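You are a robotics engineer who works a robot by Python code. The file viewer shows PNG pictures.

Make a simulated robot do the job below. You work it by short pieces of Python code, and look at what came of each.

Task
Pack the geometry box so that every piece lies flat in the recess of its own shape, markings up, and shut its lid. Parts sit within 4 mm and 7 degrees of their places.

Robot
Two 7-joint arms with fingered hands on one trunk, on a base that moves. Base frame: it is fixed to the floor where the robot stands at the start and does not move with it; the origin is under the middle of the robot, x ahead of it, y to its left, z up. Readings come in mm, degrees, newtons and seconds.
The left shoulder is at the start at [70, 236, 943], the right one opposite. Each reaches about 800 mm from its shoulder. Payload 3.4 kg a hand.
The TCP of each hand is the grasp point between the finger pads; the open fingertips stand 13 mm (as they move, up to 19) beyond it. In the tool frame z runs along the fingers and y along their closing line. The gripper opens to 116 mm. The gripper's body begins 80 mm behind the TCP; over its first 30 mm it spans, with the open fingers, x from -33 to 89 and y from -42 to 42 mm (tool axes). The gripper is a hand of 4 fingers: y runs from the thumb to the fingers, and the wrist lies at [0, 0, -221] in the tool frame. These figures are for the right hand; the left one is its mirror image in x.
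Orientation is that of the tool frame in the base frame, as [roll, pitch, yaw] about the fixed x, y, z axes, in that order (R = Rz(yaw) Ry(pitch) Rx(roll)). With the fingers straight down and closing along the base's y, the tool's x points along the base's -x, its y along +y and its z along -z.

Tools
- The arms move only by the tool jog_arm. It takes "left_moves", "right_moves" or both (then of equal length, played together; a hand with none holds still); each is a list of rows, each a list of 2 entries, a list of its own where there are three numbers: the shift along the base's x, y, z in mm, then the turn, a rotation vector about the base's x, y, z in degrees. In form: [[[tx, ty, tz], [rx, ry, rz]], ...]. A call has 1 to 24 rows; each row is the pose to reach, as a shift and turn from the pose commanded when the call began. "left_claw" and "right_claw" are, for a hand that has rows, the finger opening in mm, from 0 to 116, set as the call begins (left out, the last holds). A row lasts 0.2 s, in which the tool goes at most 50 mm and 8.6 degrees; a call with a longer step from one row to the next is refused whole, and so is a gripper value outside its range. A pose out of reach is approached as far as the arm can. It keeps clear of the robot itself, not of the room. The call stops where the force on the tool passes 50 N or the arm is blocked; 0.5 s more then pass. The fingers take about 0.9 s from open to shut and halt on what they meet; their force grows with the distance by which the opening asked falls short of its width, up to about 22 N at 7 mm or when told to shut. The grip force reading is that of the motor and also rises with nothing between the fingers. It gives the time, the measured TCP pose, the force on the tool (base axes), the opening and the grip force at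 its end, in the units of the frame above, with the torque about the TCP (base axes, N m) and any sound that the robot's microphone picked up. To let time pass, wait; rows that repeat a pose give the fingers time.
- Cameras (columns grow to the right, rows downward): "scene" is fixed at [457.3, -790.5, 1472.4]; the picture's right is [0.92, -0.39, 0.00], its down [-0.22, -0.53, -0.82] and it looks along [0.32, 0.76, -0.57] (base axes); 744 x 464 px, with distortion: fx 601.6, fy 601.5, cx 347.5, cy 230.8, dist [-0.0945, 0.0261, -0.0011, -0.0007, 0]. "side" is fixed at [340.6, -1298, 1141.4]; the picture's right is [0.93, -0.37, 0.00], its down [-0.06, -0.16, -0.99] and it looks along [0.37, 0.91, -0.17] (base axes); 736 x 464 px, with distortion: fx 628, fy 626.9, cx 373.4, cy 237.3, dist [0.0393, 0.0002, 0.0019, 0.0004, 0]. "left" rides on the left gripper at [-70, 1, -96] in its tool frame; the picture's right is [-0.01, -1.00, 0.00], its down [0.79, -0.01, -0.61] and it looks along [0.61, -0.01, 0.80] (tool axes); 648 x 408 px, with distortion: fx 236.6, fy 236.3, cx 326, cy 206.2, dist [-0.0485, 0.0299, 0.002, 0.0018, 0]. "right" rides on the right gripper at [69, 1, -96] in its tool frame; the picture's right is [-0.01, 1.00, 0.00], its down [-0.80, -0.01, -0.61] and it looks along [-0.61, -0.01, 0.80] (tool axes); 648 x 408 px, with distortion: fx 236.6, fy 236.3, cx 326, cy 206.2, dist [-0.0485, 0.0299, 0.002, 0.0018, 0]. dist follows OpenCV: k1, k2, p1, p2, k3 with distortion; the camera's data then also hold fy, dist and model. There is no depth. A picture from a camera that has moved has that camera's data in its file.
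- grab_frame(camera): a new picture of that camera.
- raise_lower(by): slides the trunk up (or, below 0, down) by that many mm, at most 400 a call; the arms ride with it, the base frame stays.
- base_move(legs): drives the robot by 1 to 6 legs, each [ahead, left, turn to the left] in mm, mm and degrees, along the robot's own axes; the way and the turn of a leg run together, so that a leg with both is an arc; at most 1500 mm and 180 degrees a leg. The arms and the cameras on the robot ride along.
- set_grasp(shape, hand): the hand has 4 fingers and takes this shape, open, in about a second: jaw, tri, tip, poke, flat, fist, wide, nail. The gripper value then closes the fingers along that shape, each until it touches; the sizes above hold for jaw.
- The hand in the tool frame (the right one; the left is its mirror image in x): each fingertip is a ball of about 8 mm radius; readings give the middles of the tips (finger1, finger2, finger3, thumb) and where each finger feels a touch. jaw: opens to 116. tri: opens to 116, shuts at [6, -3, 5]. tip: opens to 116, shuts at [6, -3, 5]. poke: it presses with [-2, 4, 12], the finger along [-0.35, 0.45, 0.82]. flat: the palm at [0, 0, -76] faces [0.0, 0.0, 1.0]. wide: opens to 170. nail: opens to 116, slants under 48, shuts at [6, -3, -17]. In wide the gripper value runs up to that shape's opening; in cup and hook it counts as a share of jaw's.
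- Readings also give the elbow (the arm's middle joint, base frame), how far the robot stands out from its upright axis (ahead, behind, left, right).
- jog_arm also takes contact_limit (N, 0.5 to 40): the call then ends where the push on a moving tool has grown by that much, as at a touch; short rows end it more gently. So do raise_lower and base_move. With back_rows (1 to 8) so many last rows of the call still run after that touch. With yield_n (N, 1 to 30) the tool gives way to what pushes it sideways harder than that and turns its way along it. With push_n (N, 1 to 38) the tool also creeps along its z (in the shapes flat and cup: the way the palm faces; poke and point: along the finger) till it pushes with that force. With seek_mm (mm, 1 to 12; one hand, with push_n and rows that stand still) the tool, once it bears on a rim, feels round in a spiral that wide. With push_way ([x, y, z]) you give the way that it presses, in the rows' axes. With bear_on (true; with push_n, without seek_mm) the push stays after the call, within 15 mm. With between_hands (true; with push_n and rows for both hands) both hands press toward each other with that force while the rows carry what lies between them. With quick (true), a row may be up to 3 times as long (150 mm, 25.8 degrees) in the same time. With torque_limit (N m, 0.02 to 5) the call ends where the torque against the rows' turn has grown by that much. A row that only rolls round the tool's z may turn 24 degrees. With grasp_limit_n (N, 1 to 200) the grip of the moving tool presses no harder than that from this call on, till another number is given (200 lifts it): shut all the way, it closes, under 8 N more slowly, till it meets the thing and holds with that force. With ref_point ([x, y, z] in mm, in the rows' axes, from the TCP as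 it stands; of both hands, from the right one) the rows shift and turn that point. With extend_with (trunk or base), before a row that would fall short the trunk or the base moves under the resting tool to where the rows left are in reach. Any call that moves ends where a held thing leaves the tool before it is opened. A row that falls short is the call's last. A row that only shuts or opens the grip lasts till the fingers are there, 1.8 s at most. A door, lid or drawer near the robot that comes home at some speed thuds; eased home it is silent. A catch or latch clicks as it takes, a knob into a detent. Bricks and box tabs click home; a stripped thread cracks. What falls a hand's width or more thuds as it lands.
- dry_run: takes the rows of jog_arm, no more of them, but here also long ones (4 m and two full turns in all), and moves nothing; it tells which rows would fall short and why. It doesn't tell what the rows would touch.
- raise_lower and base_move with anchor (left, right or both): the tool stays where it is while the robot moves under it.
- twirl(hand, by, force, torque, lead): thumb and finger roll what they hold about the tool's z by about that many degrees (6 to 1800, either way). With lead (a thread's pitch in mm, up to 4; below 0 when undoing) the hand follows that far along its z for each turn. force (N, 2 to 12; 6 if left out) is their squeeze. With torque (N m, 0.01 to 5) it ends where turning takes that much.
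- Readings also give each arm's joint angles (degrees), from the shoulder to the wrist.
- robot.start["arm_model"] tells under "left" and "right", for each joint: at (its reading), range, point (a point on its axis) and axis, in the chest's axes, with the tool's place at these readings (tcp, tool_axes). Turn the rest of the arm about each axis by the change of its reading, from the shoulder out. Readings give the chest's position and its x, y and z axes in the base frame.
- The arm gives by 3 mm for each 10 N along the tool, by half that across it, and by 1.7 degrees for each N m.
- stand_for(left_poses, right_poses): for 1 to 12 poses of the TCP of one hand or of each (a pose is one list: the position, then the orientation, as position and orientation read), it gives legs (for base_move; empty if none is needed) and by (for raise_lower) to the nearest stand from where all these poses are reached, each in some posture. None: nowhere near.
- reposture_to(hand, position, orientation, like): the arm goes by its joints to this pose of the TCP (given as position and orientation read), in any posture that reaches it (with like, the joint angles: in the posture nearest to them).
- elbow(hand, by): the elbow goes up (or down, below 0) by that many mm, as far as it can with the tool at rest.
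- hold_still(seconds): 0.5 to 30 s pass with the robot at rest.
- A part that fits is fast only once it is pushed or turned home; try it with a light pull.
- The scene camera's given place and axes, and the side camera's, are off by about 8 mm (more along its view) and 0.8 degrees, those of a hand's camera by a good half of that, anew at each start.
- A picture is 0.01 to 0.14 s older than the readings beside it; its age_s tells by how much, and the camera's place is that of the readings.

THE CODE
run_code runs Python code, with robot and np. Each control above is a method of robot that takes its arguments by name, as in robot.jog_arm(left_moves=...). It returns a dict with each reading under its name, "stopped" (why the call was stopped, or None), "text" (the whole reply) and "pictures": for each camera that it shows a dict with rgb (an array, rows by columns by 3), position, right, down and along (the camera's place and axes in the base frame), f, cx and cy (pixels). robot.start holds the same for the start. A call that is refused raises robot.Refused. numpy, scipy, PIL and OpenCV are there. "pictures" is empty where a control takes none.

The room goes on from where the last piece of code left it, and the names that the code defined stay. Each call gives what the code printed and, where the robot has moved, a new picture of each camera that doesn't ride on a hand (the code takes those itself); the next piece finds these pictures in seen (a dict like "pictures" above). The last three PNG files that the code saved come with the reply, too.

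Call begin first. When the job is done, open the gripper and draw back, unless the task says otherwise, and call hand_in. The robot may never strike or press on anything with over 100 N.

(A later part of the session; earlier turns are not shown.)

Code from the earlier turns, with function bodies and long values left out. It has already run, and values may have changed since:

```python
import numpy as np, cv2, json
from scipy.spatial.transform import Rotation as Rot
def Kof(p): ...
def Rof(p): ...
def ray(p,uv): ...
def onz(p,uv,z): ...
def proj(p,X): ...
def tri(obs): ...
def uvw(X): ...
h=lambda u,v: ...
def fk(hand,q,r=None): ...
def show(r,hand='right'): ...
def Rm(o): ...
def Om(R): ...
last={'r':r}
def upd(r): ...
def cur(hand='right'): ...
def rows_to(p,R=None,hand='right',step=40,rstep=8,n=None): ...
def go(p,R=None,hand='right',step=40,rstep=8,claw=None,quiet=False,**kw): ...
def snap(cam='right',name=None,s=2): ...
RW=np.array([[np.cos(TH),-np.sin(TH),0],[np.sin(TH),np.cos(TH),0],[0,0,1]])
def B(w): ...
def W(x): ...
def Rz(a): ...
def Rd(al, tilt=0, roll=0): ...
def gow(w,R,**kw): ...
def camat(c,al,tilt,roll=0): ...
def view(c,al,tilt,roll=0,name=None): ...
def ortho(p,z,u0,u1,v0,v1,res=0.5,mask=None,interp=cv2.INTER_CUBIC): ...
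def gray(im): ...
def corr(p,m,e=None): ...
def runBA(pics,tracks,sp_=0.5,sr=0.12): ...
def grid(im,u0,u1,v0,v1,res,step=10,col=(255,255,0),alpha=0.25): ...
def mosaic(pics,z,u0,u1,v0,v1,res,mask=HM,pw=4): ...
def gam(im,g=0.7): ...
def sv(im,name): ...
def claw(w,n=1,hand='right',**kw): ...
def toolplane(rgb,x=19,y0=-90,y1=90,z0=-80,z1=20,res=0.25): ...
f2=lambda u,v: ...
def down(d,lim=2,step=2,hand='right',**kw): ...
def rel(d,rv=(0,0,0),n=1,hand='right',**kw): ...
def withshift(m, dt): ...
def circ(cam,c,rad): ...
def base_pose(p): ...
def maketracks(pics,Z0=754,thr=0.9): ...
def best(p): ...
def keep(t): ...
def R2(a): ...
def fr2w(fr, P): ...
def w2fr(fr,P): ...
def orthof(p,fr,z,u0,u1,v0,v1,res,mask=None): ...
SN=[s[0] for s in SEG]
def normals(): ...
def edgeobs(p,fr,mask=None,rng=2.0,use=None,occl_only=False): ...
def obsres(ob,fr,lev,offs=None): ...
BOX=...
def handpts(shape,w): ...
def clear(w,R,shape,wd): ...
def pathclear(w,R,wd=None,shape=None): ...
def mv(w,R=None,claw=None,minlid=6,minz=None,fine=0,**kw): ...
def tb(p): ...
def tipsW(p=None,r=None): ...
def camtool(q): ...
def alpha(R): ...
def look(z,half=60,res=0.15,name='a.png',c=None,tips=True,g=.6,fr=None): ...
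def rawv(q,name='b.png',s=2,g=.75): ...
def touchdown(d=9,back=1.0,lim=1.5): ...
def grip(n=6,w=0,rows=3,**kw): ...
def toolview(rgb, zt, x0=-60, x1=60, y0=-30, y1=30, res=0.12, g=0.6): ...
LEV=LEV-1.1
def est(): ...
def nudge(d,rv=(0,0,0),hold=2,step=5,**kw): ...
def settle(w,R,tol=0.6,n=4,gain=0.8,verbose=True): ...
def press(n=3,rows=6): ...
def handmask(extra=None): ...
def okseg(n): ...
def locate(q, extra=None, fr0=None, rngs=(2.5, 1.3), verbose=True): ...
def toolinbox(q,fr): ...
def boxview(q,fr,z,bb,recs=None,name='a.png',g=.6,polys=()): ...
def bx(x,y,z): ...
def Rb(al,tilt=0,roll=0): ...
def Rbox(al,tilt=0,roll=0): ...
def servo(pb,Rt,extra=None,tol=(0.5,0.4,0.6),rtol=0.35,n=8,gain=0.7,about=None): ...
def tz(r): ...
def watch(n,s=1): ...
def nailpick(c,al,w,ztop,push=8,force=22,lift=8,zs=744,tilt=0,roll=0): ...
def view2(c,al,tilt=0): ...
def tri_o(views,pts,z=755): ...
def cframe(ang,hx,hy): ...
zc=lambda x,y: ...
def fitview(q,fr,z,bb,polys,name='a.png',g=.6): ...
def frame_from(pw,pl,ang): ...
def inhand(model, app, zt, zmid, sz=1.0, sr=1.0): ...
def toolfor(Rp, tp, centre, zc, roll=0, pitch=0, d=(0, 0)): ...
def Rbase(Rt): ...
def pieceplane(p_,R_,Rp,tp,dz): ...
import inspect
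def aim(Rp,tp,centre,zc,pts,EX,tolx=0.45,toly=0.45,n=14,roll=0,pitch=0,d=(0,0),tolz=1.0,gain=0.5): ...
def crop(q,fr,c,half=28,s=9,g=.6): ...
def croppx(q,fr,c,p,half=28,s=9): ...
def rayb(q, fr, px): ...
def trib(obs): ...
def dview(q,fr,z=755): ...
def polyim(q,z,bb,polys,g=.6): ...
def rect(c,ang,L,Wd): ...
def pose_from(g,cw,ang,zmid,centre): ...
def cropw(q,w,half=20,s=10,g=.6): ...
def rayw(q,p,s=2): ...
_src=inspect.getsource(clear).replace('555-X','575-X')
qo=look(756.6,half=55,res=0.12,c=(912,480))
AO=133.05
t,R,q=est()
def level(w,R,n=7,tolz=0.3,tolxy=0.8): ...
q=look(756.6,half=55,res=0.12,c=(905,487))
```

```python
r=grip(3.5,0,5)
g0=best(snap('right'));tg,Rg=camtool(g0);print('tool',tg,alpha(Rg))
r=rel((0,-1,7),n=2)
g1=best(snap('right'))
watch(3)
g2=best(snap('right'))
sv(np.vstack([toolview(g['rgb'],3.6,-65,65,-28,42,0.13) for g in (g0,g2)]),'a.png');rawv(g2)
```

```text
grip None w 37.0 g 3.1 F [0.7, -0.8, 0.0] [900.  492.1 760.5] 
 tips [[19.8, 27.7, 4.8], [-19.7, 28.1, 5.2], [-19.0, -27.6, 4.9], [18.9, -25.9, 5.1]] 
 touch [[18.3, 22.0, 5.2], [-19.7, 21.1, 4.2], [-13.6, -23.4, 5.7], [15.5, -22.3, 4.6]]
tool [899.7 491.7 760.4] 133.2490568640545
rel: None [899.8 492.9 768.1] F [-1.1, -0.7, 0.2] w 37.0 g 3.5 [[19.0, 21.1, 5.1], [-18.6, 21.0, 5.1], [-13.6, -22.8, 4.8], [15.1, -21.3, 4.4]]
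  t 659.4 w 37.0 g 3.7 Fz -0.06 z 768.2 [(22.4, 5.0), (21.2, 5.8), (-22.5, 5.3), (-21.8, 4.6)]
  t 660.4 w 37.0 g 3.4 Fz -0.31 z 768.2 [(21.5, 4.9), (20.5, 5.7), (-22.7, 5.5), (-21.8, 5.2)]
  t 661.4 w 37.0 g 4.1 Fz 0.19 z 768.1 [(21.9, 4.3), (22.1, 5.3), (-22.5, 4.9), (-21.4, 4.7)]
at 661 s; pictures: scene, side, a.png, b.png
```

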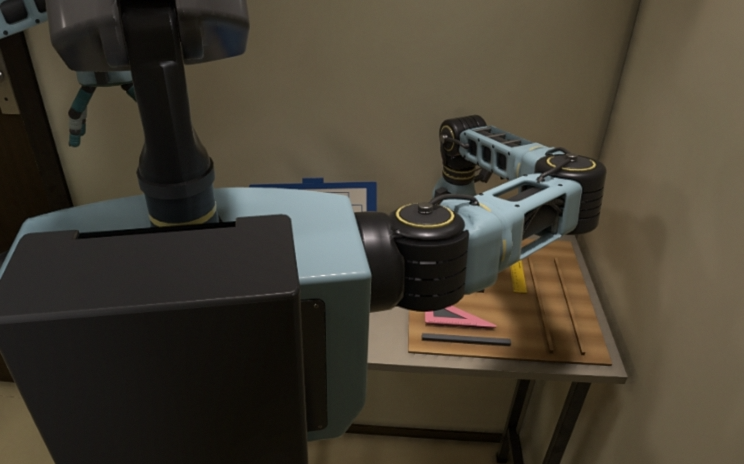

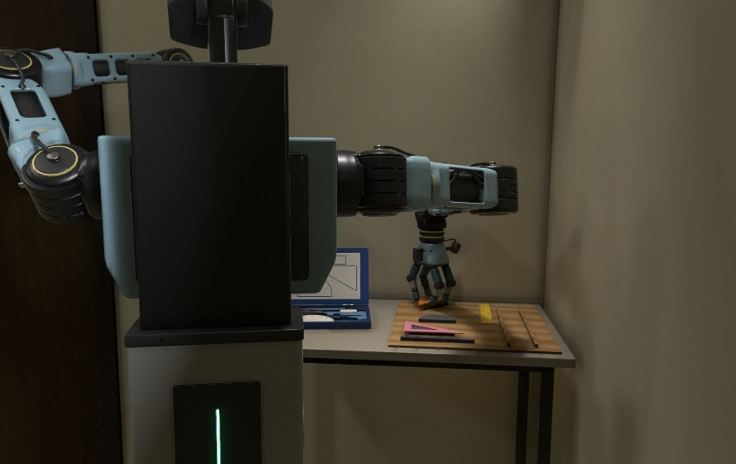

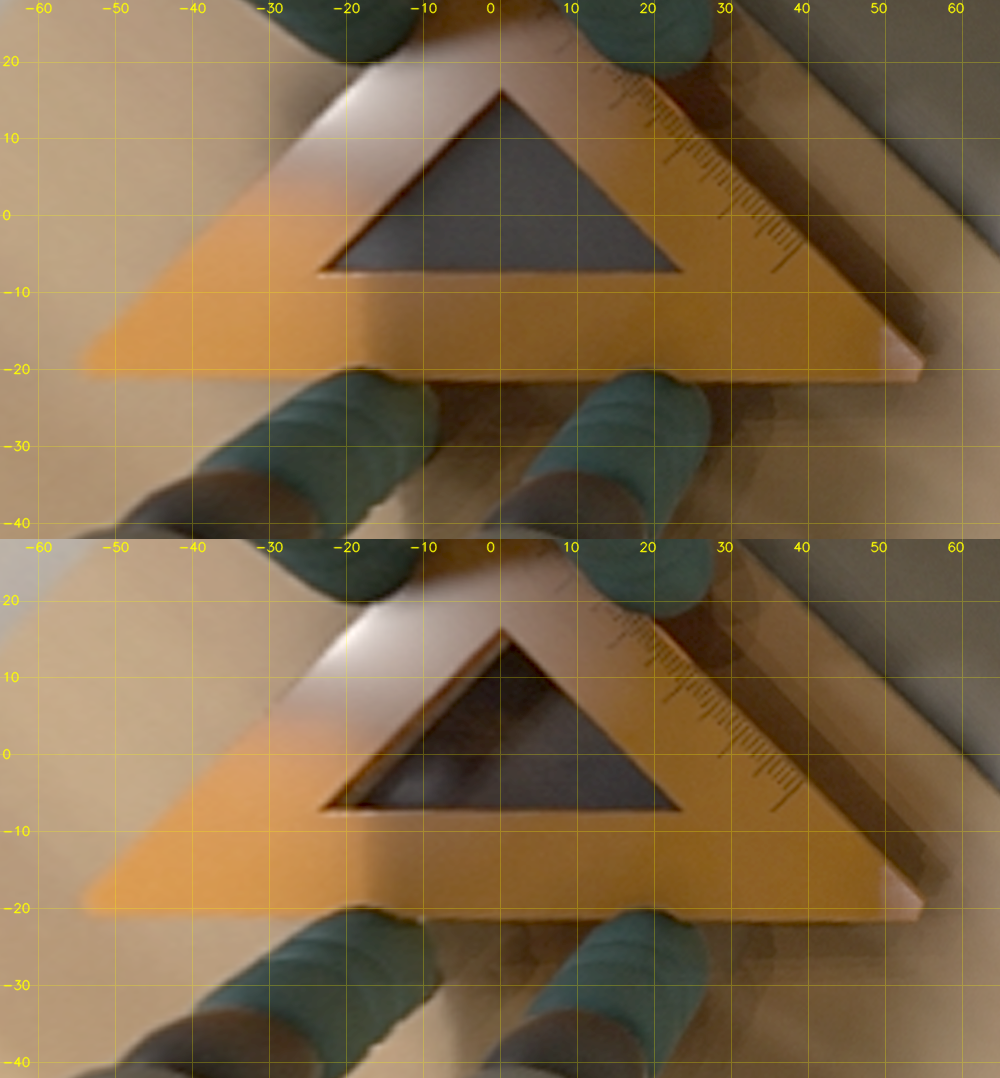

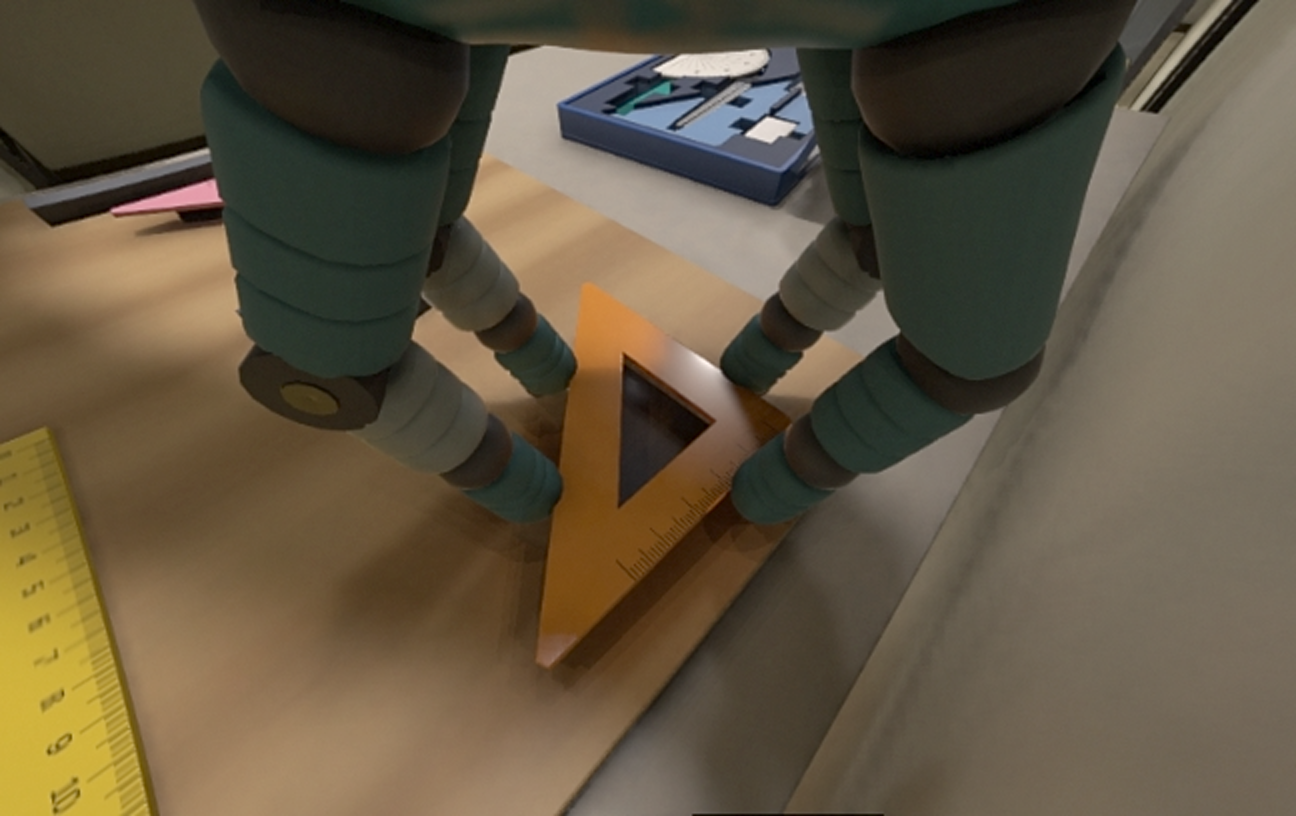

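```python
OC=(-85.96,4.16)
model=[(-95.73,-19.42,1),(-62.38,13.93,1),(-95.73,13.93,1)]
app=[(-23.4,-7.25),(23.75,-7.45),(0.15,16.35)]
Rp,tp=inhand(model,app,3.6,4.6,sz=1.0,sr=0.3)
PP=np.array([(-109.7,27.9),(-31.5,27.9),(-30.6,25.9),(-107.7,-51.2),(-109.7,-50.3)])
EX=[tuple(Rp@np.r_[(p-OC)*1.04+OC,z]+tp) for p in PP for z in(-1,1)]
pb,Rt=toolfor(Rp,tp,OC,778);print(pb)
Rtb=RW@Rz(BOX[2])@Rt
print(clear(fr2w(BOX,pb-[0,0,9]),Rtb,'jaw',55))
r=mv((899,488,785),step=8)
r=mv((850,380,800),Rtb,step=15,rstep=4)
r=mv(fr2w(BOX,np.array([60,-25,798.])),Rtb,step=15)
r=mv(fr2w(BOX,pb+[10,-12,10]),Rtb,step=15)
r=mv(fr2w(BOX,pb),Rtb,step=6)
print(tz(r))
OP=[(-109,28),(-31,27),(-109,-50)]
ok,q,fr,p_,R_=aim(Rp,tp,OC,775,OP,EX,tolx=0.8,toly=0.8,n=3)
sv(np.vstack([toolview(g['rgb'],3.6,-65,65,-40,28,0.14) for g in (g2,q)]),'a.png');rawv(q)
boxview(q,fr,pieceplane(p_,R_,Rp,tp,1),(-125,-20,-60,40,0.125),['orange'],name='c.png');
```

```text
piece in tool [57.86, -61.49, -4.5, 0.02, 0.0, -45.21] res px [-0.0, 0.1, -0.1, 0.0, 0.1, -0.1]
[-84.4   2.3 782.5]
(np.float64(21.13694240326432), np.float64(144.84799071810312), np.float64(760.477274851499))
at [900.2 486.8 784.3] err [ 1.2 -1.2 -0.7] rot [0. 0. 0.] clr [ 92.   9. 755.] elb u 1020 q7 -15 F [0.0, -0.5, -0.5] w 37.0
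at [851.3 379.1 802. ] err [ 1.3 -0.9  2. ] rot [ 0.4 -0.  -0.1] clr [ 62.  15. 771.] elb u 1056 q7 -4 F [0.4, -0.1, -0.2] w 37.0
at [708.1 340.5 797.1] err [-2.6 -1.  -0.9] rot [-0.1  0.1 -0.1] clr [ 53. 114. 785.] elb u 992 q7 22 F [1.2, 0.3, -0.6] w 36.9
at [572.2 338.8 793.2] err [-3.3  1.3  0.7] rot [ 0.   0.  -0.1] clr [ 45. 152. 779.] elb u 876 q7 34 F [0.6, -0.2, -0.4] w 39.4
at [565.1 348.8 781.2] err [ 1.2  0.9 -1.3] rot [-0.1  0.1  0. ] clr [ 30. 145. 769.] elb u 866 q7 32 F [-1.0, -0.5, -0.3] w 39.4
[(21.4, 3.6), (20.6, 3.8), (-22.7, 3.6), (-22.1, 4.3)]
  box seen at [647.37, 358.18, 8.42] n 17 inl 10 e [-0.85, -0.01, -0.02] sd [0.26, 0.32, 0.18]
  aim [[-1.77, 0.16, -1.59], [-1.76, 0.54, -1.59], [-1.39, 0.16, -1.73]] Fz -0.3 False
  aim [[-1.68, 1.11, -0.69], [-1.68, -0.54, -0.72], [-3.33, 1.1, -0.78]] Fz -0.5 False
  aim [[-1.27, -0.36, -0.05], [-1.27, -0.42, 0.04], [-1.34, -0.36, -0.23]] Fz 0.1 False
  aim [[0.28, -0.5, 0.45], [0.29, -0.06, 0.45], [0.73, -0.5, 0.26]] Fz 0.1 True
at 673 s; pictures: scene, side, a.png, b.png, c.png
```

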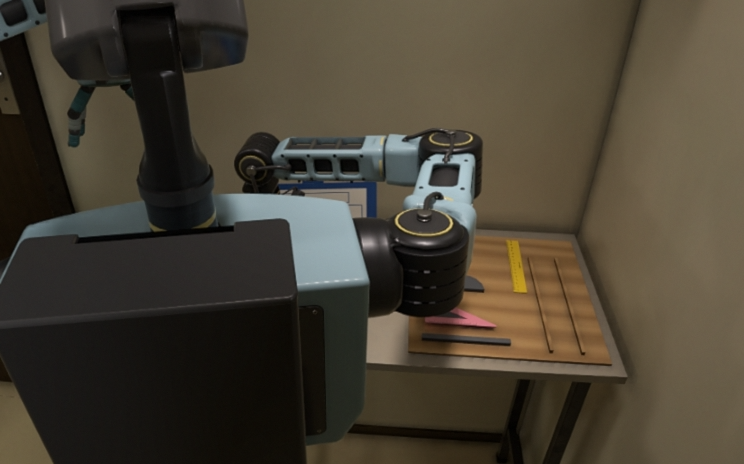

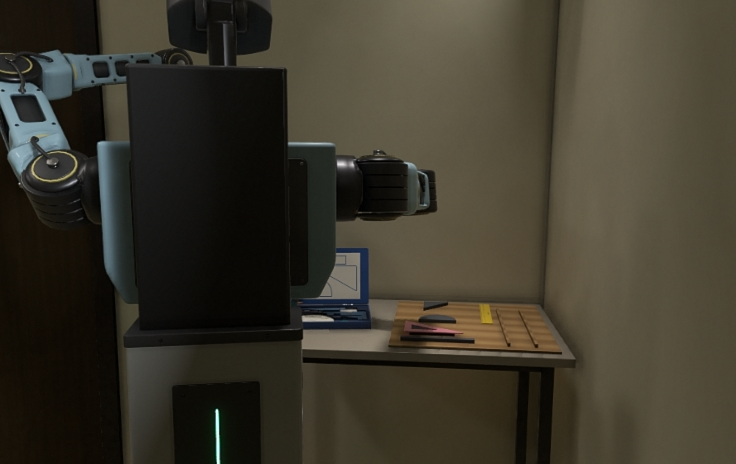

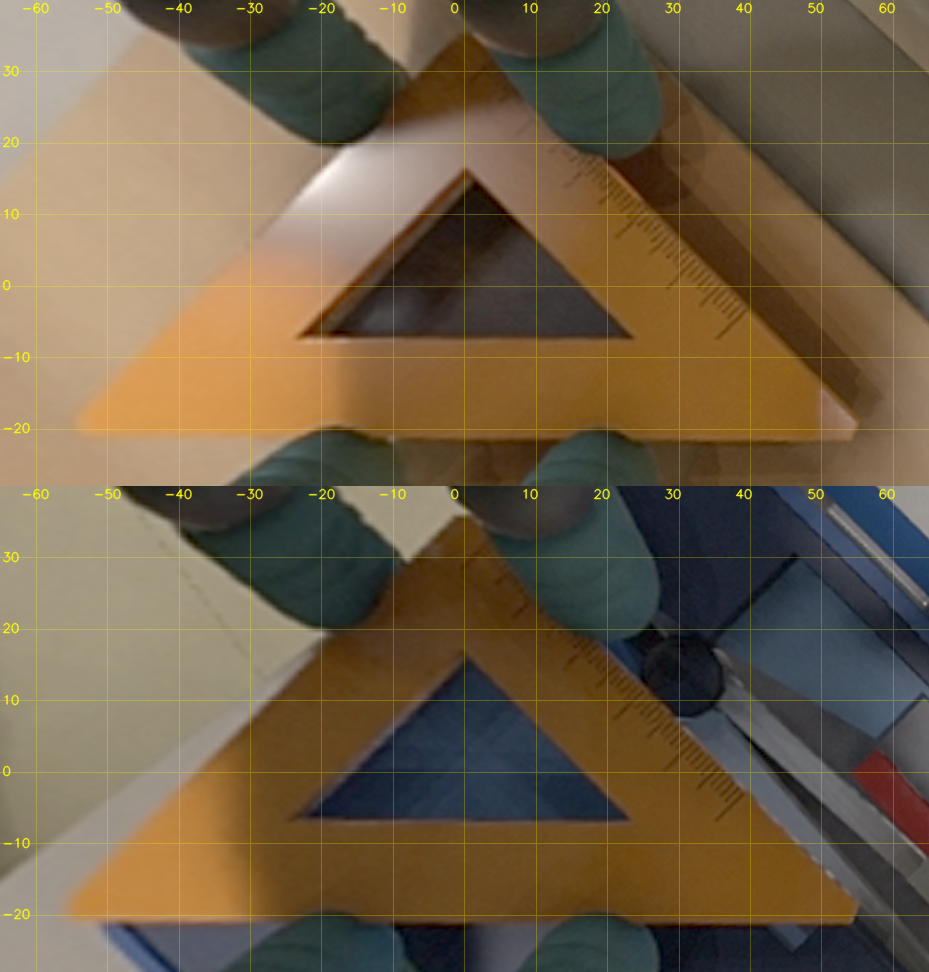

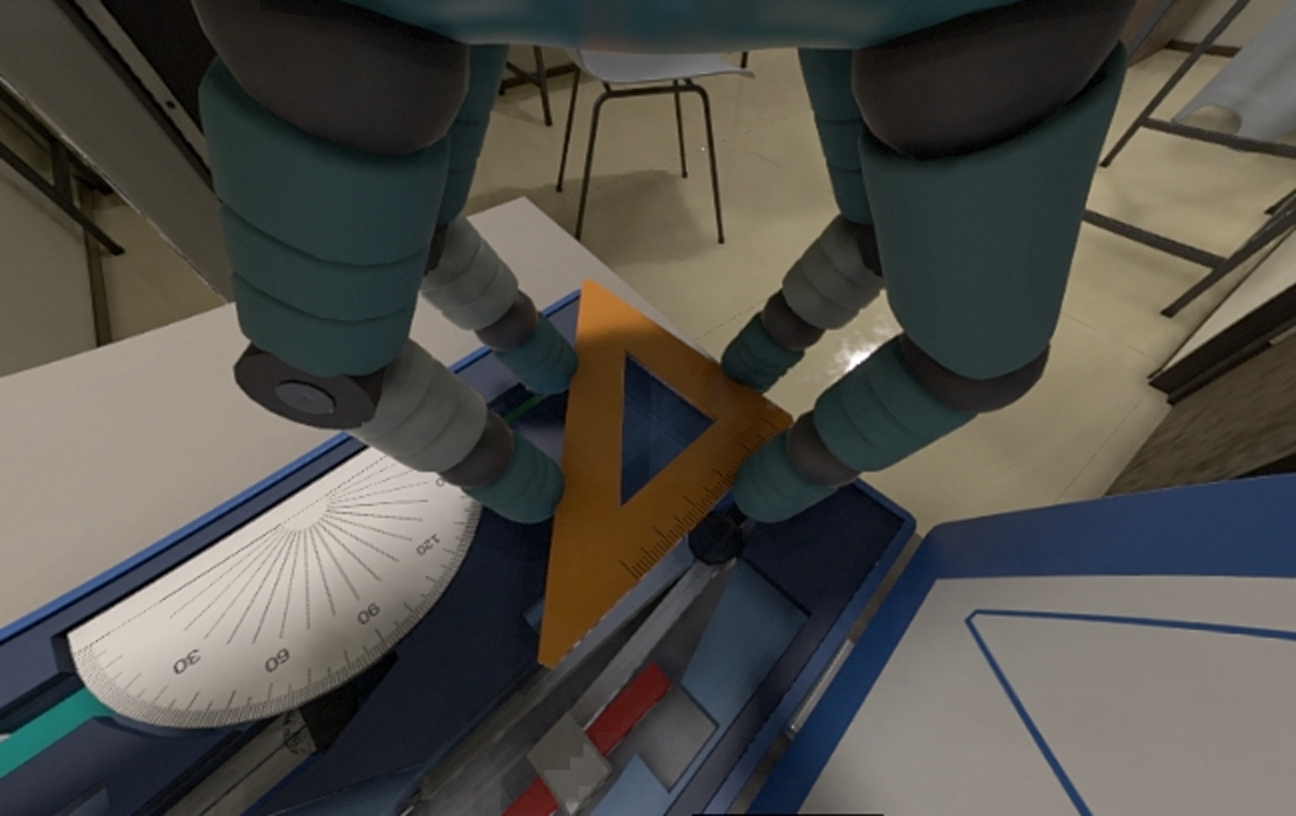

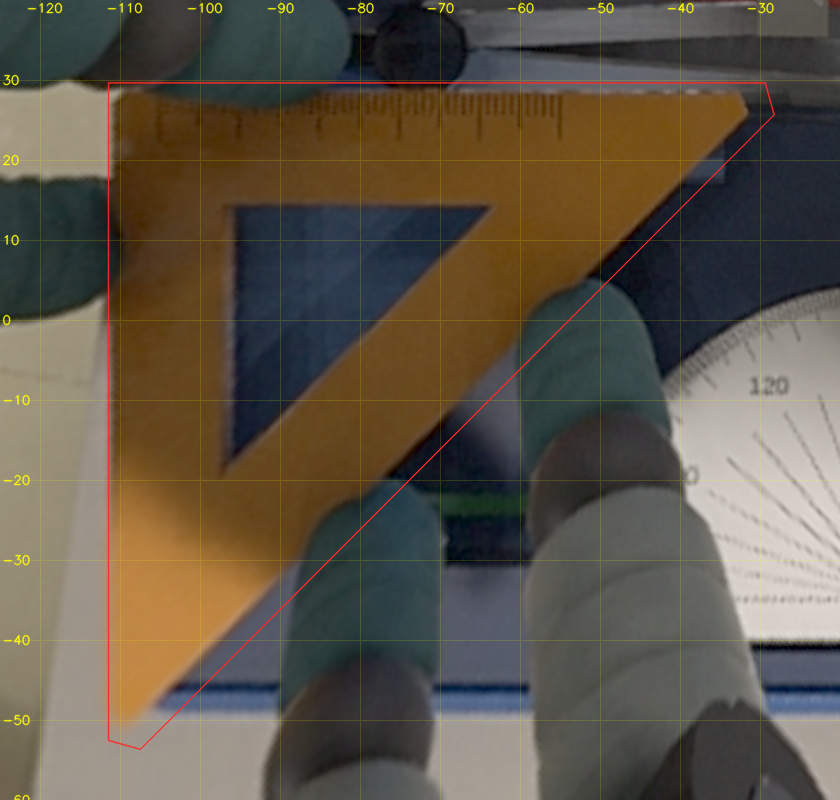

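```python
r=grip(2,0,2)
t,R,q=est();q,fr=locate(q,EX)
boxview(q,fr,757.5,(-130,45,-70,75,0.17),name='a.png',g=.45);
sv(toolview(q['rgb'],3.6,-65,65,-40,28,0.13),'b.png')
```

```text
grip None w 38.7 g 2.3 F [0.7, -0.4, -0.7] [563.8 347.6 779.2] 
 tips [[19.0, 27.5, 5.0], [-18.5, 27.5, 4.8], [-18.7, -28.1, 5.5], [19.0, -27.0, 5.3]] 
 touch [[18.8, 21.9, 4.2], [-18.4, 20.9, 5.4], [-14.8, -22.9, 4.9], [13.2, -21.5, 4.7]]
  box seen at [647.57, 357.89, 8.47] n 17 inl 10 e [-0.94, 0.0, -0.0] sd [0.24, 0.29, 0.15]
at 673 s; pictures: scene, side, a.png, b.png
```

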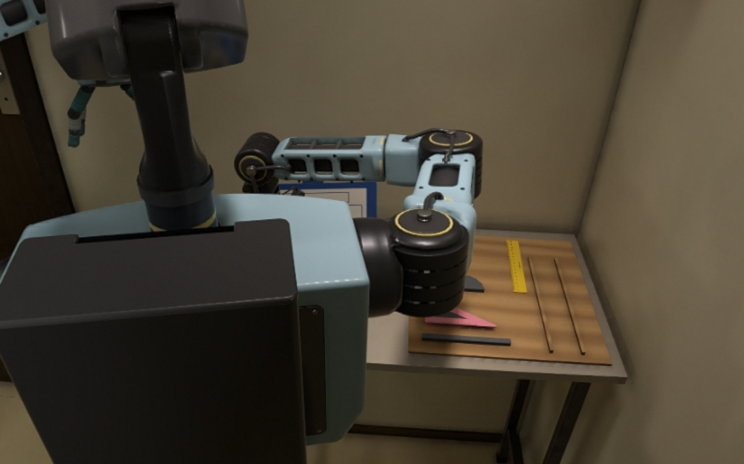

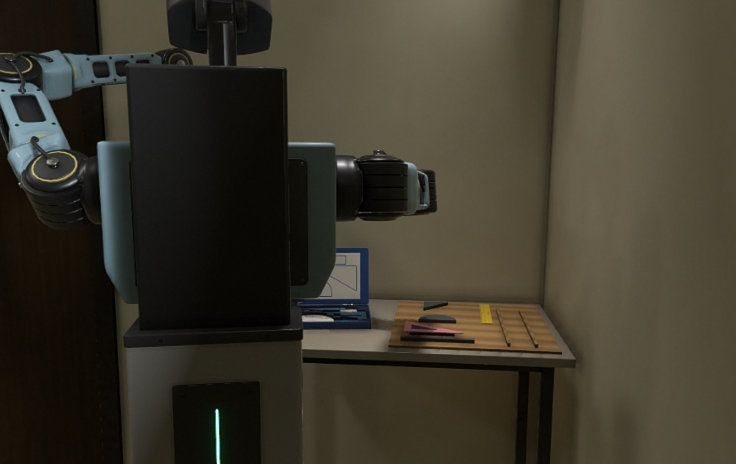

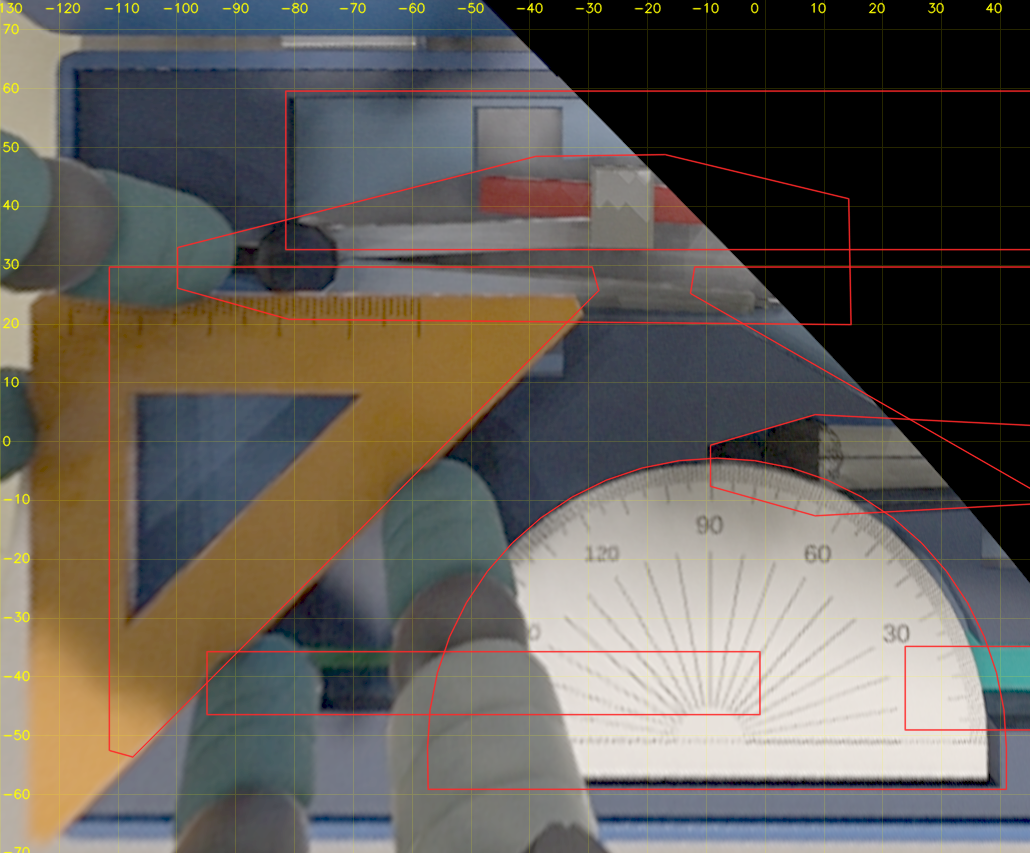

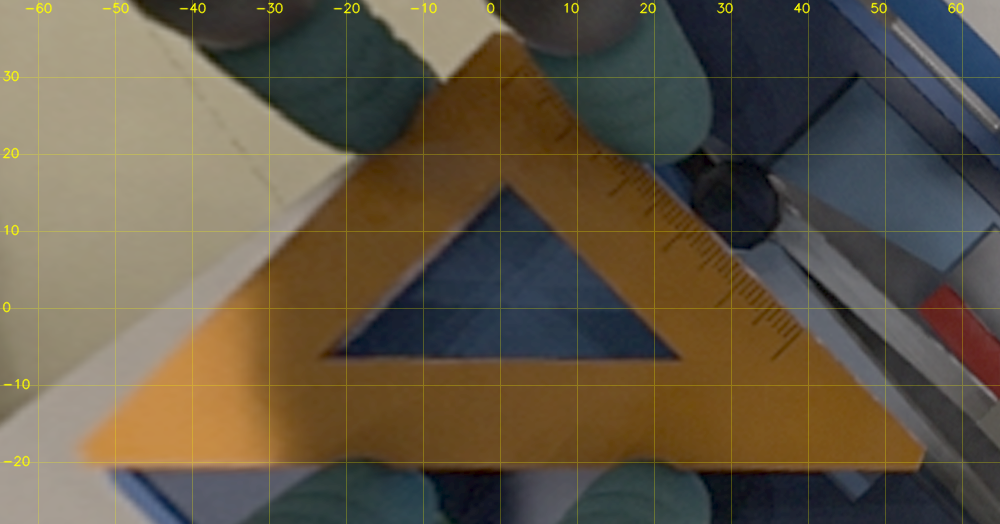

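```python
_s=inspect.getsource(edgeobs)
_s=_s.replace(">1.35*hgt",">1.5*hgt")
_s=_s.replace("if slope>0.02 and (SL[k]==1): continue","filled=SN[k][:3] in FILLED\n            if SL[k]==1 and filled and slope<0.3: continue\n            if slope>0.02 and SL[k]==1 and not filled and wall<1.3: continue")
_s=_s.replace("if 0.02<slope and wall<1.6: continue","if 0.02<slope and SL[k]==0 and wall<1.6: continue")
_s=_s.replace("if SL[k]==1: f=v.mean(1)","if SL[k]==1: f=v.mean(1) if slope<=0.02 else -v.mean(1)*1.5")
edgeobs_old=edgeobs;exec(_s);EDG_SRC=_s
FILLED={'pr_'}
GONE={'pen_top','pen_end','pen_bot','penw_R','penw_R2','penw_T','penw_B','lead_L','lead_T','lead_B','dv_L','dv_B1','dv_B2'}
def okseg(n): return n not in GONE
q1,fr1=locate(est()[2],EX)
ob=edgeobs(q1,fr1,handmask(EX),1.3,okseg);r_,w_=obsres(ob,fr1,LEV)
from collections import defaultdict
D=defaultdict(list)
for o,x in zip(ob,r_): D[SN[o[0]]].append(round(float(x),2))
print(dict(D))
boxview(q1,fr1,757.5,(-130,45,-70,75,0.17),name='a.png',g=.45);
```

```text
box seen at [647.29, 357.59, 8.18] n 18 inl 18 e [-0.48, 0.03, 0.0] sd [0.23, 0.23, 0.08]
{'lead_T3': [-0.19], 'dv_B3': [-0.03], 'cp_T1': [-0.05, -0.02, -0.01, -0.01], 'cp_T2': [0.16], 'cpw_R': [-0.01], 'pr_B': [0.01, 0.0, 0.02, -0.01, 0.0, -0.01, -0.0, -0.02, 0.01], 'pr_R': [-0.03]}
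at 673 s; pictures: a.png
```

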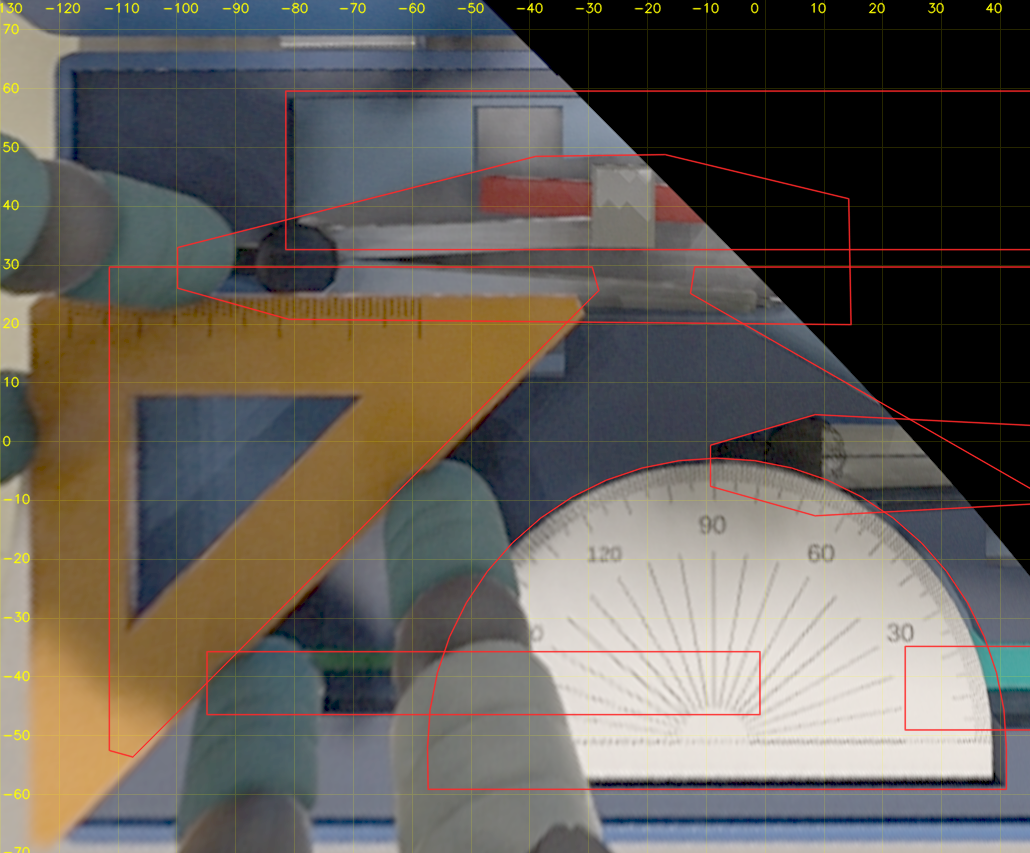

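```python
app=[(-23.75,-6.7),(23.65,-6.85),(0.25,16.85)]
Rp,tp=inhand(model,app,3.6,4.5,sz=1.0,sr=0.3)
ok,q,fr,p_,R_=aim(Rp,tp,OC,769.6,OP,EX,tolx=0.5,toly=0.5,n=16,tolz=0.6,gain=0.55,d=(0,-0.2))
print(tz(last['r']),p_,fr)
bb=(-125,-20,-60,40,0.19)
c=boxview(q,fr,pieceplane(p_,R_,Rp,tp,1),bb,['orange'],name=None)
sv(toolview(q['rgb'],3.6,-65,65,-40,28,0.13),'c.png')
if ok:
    r=claw(56,3,grasp_limit_n=200);print(r['right_ft_force'],r.get('right_touch'),r['right_gripper_width'])
    r=rel((0,-2,10),n=2)
    t,R,q=est();q,fr=locate(q,[tuple(np.array(x)+[0,0,24]) for x in EX])
a=boxview(q,fr,756.2,bb,['orange'],name=None);sv(np.hstack([c,a]),'a.png');rawv(q)
```

```text
piece in tool [57.76, -60.99, -4.39, -0.03, -0.0, -45.27] res px [-0.1, -0.2, 0.1, -0.0, -0.0, 0.2]
  box seen at [647.27, 357.58, 8.19] n 18 inl 18 e [-0.48, 0.02, 0.01] sd [0.23, 0.23, 0.08]
  aim [[0.5, -0.89, -5.56], [0.5, -0.77, -5.55], [0.62, -0.89, -5.77]] Fz -0.7 False
  aim [[-0.46, -0.05, -0.28], [-0.46, 0.08, -0.31], [-0.33, -0.05, 0.04]] Fz 0.0 True
[(20.9, 5.5), (21.3, 5.0), (-23.1, 5.2), (-22.7, 5.5)] [-83.6   1.7 774.2] [647.9 357.9   8.2]
[0.2, 0.8, -0.4] None 56.4
rel: None [565.4 345.8 784. ] F [0.2, -0.3, 0.7] w 56.4 g 0.0 
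  box seen at [647.88, 357.93, 8.24] n 14 inl 14 e [-0.09, 0.02, -0.0] sd [0.26, 0.36, 0.13]
at 677 s; pictures: scene, side, c.png, a.png, b.png
```

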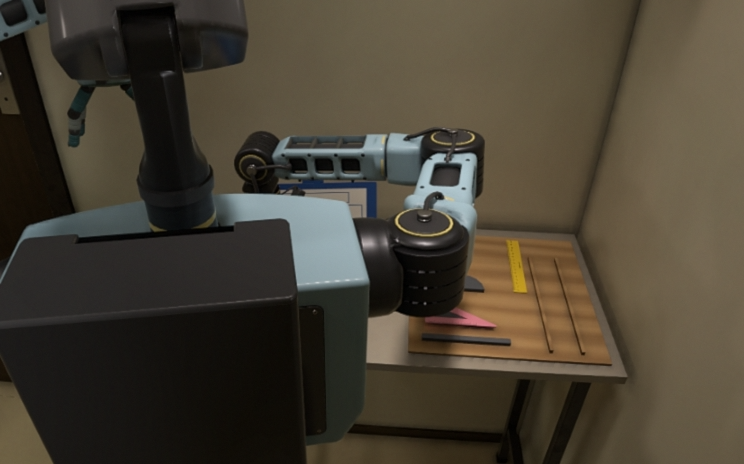

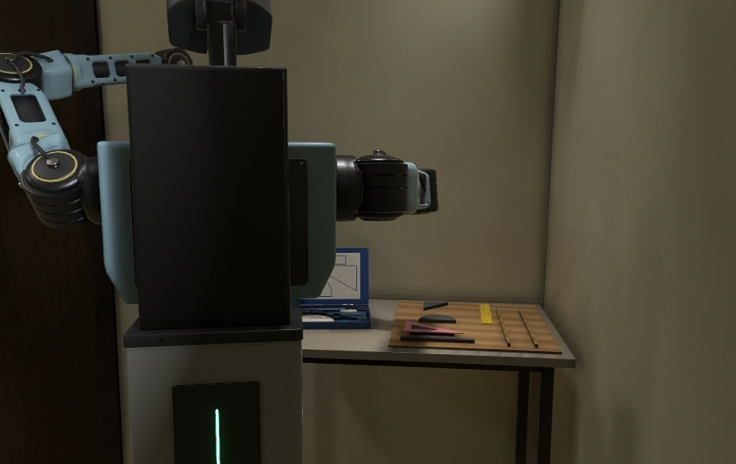

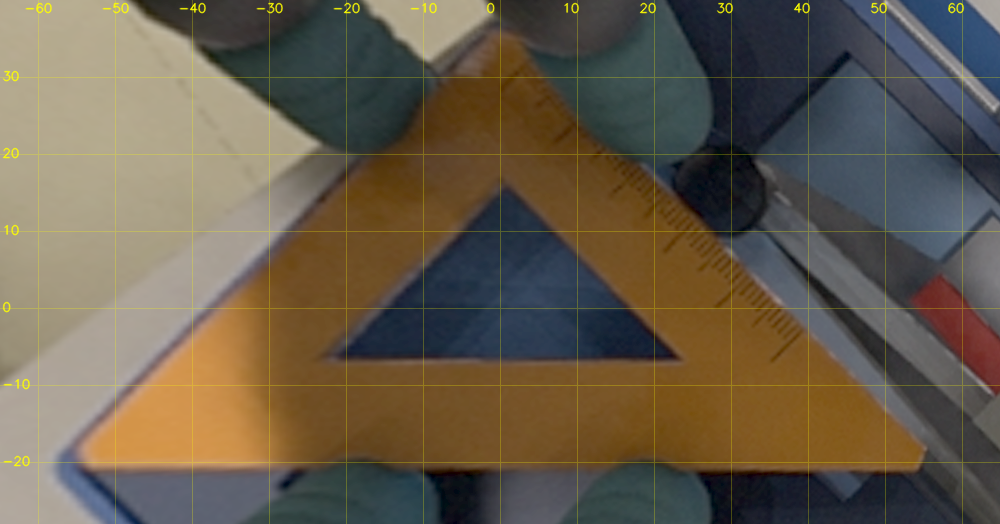

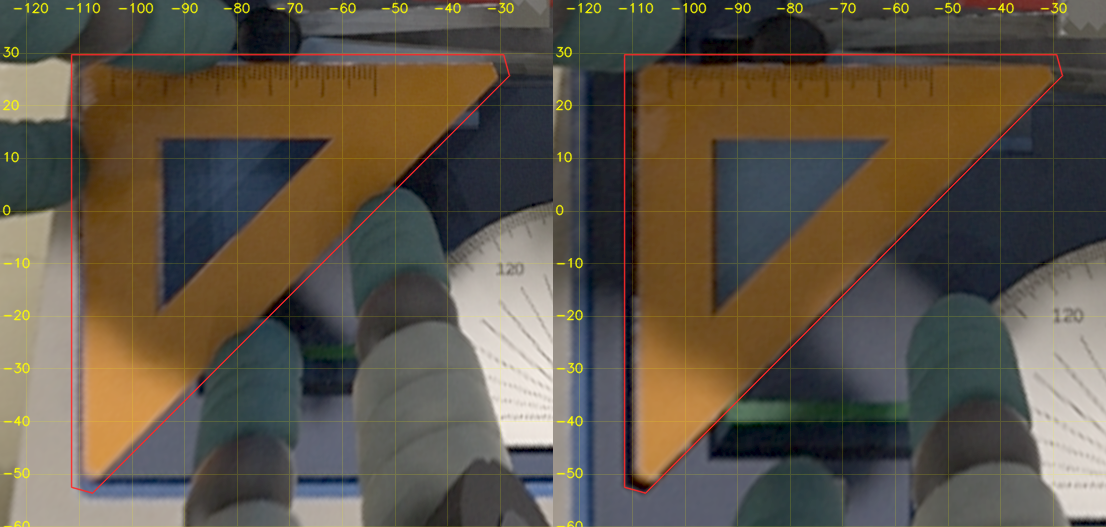

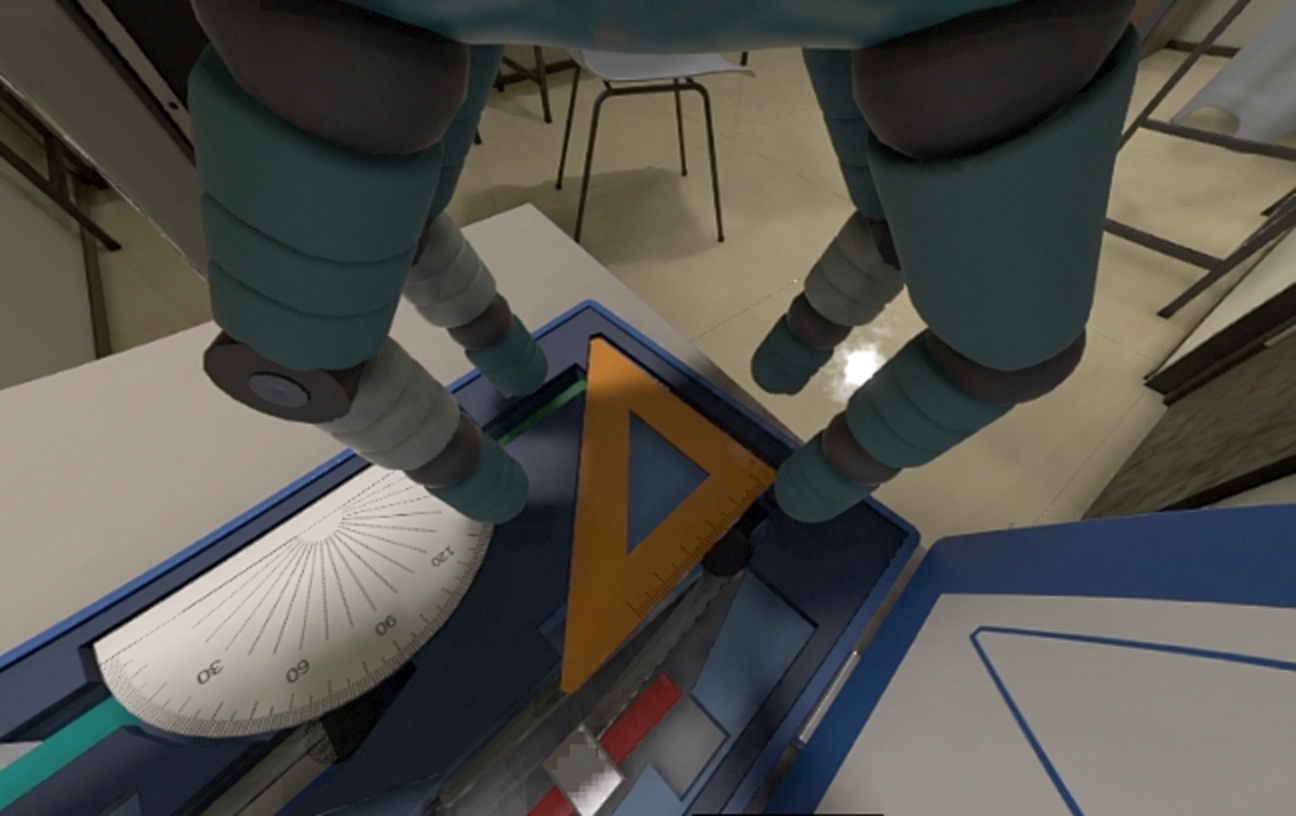

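```python
GONE|={'cp_B','cp_B1','cp_L','cpw_L2'};FILLED|={'or_'}
r=mv(fr2w(BOX,np.array([-60,-25,805.])),Rb(125),step=15,grasp_limit_n=4)
r=mv((760,300,815),Rd(140),step=25)
r=mv((880,288,810),Rd(190),step=20,rstep=7)
r=mv((880,288,790),Rd(240),step=20,rstep=7,claw=80);upd(robot.hold_still(seconds=.5))
qk=look(756.6,half=72,res=0.15,c=(903,290));rawv(qk)
```

```text
at [592.9 324.3 804.7] err [ 0.9 -0.1 -0.3] rot [-0.2 -0.3 -0.1] clr [ 27. 148. 771.] elb u 897 q7 46 F [0.1, -1.2, 0.2] w 56.2
at [759.9 299.6 816.3] err [-0.1 -0.4  1.3] rot [ 0.   0.4 -0.2] clr [ 56. 177. 791.] elb u 1043 q7 23 F [0.4, 0.0, 0.4] w 56.2
at [879.2 286.6 809.6] err [-0.8 -1.4 -0.4] rot [-0.3 -0.2 -0.2] clr [106. 186. 797.] elb u 1088 q7 -51 F [0.0, -0.1, -0.3] w 56.2
at [881.9 287.8 791.5] err [ 1.9 -0.2  1.5] rot [ 0.1 -0.   0.2] clr [142. 192. 777.] elb u 1084 q7 -101 F [-0.7, -0.1, -0.3] w 80.4
tool by camera [882.2 288.7 790.5] alpha -119.79
at 685 s; pictures: scene, side, a.png, b.png
```

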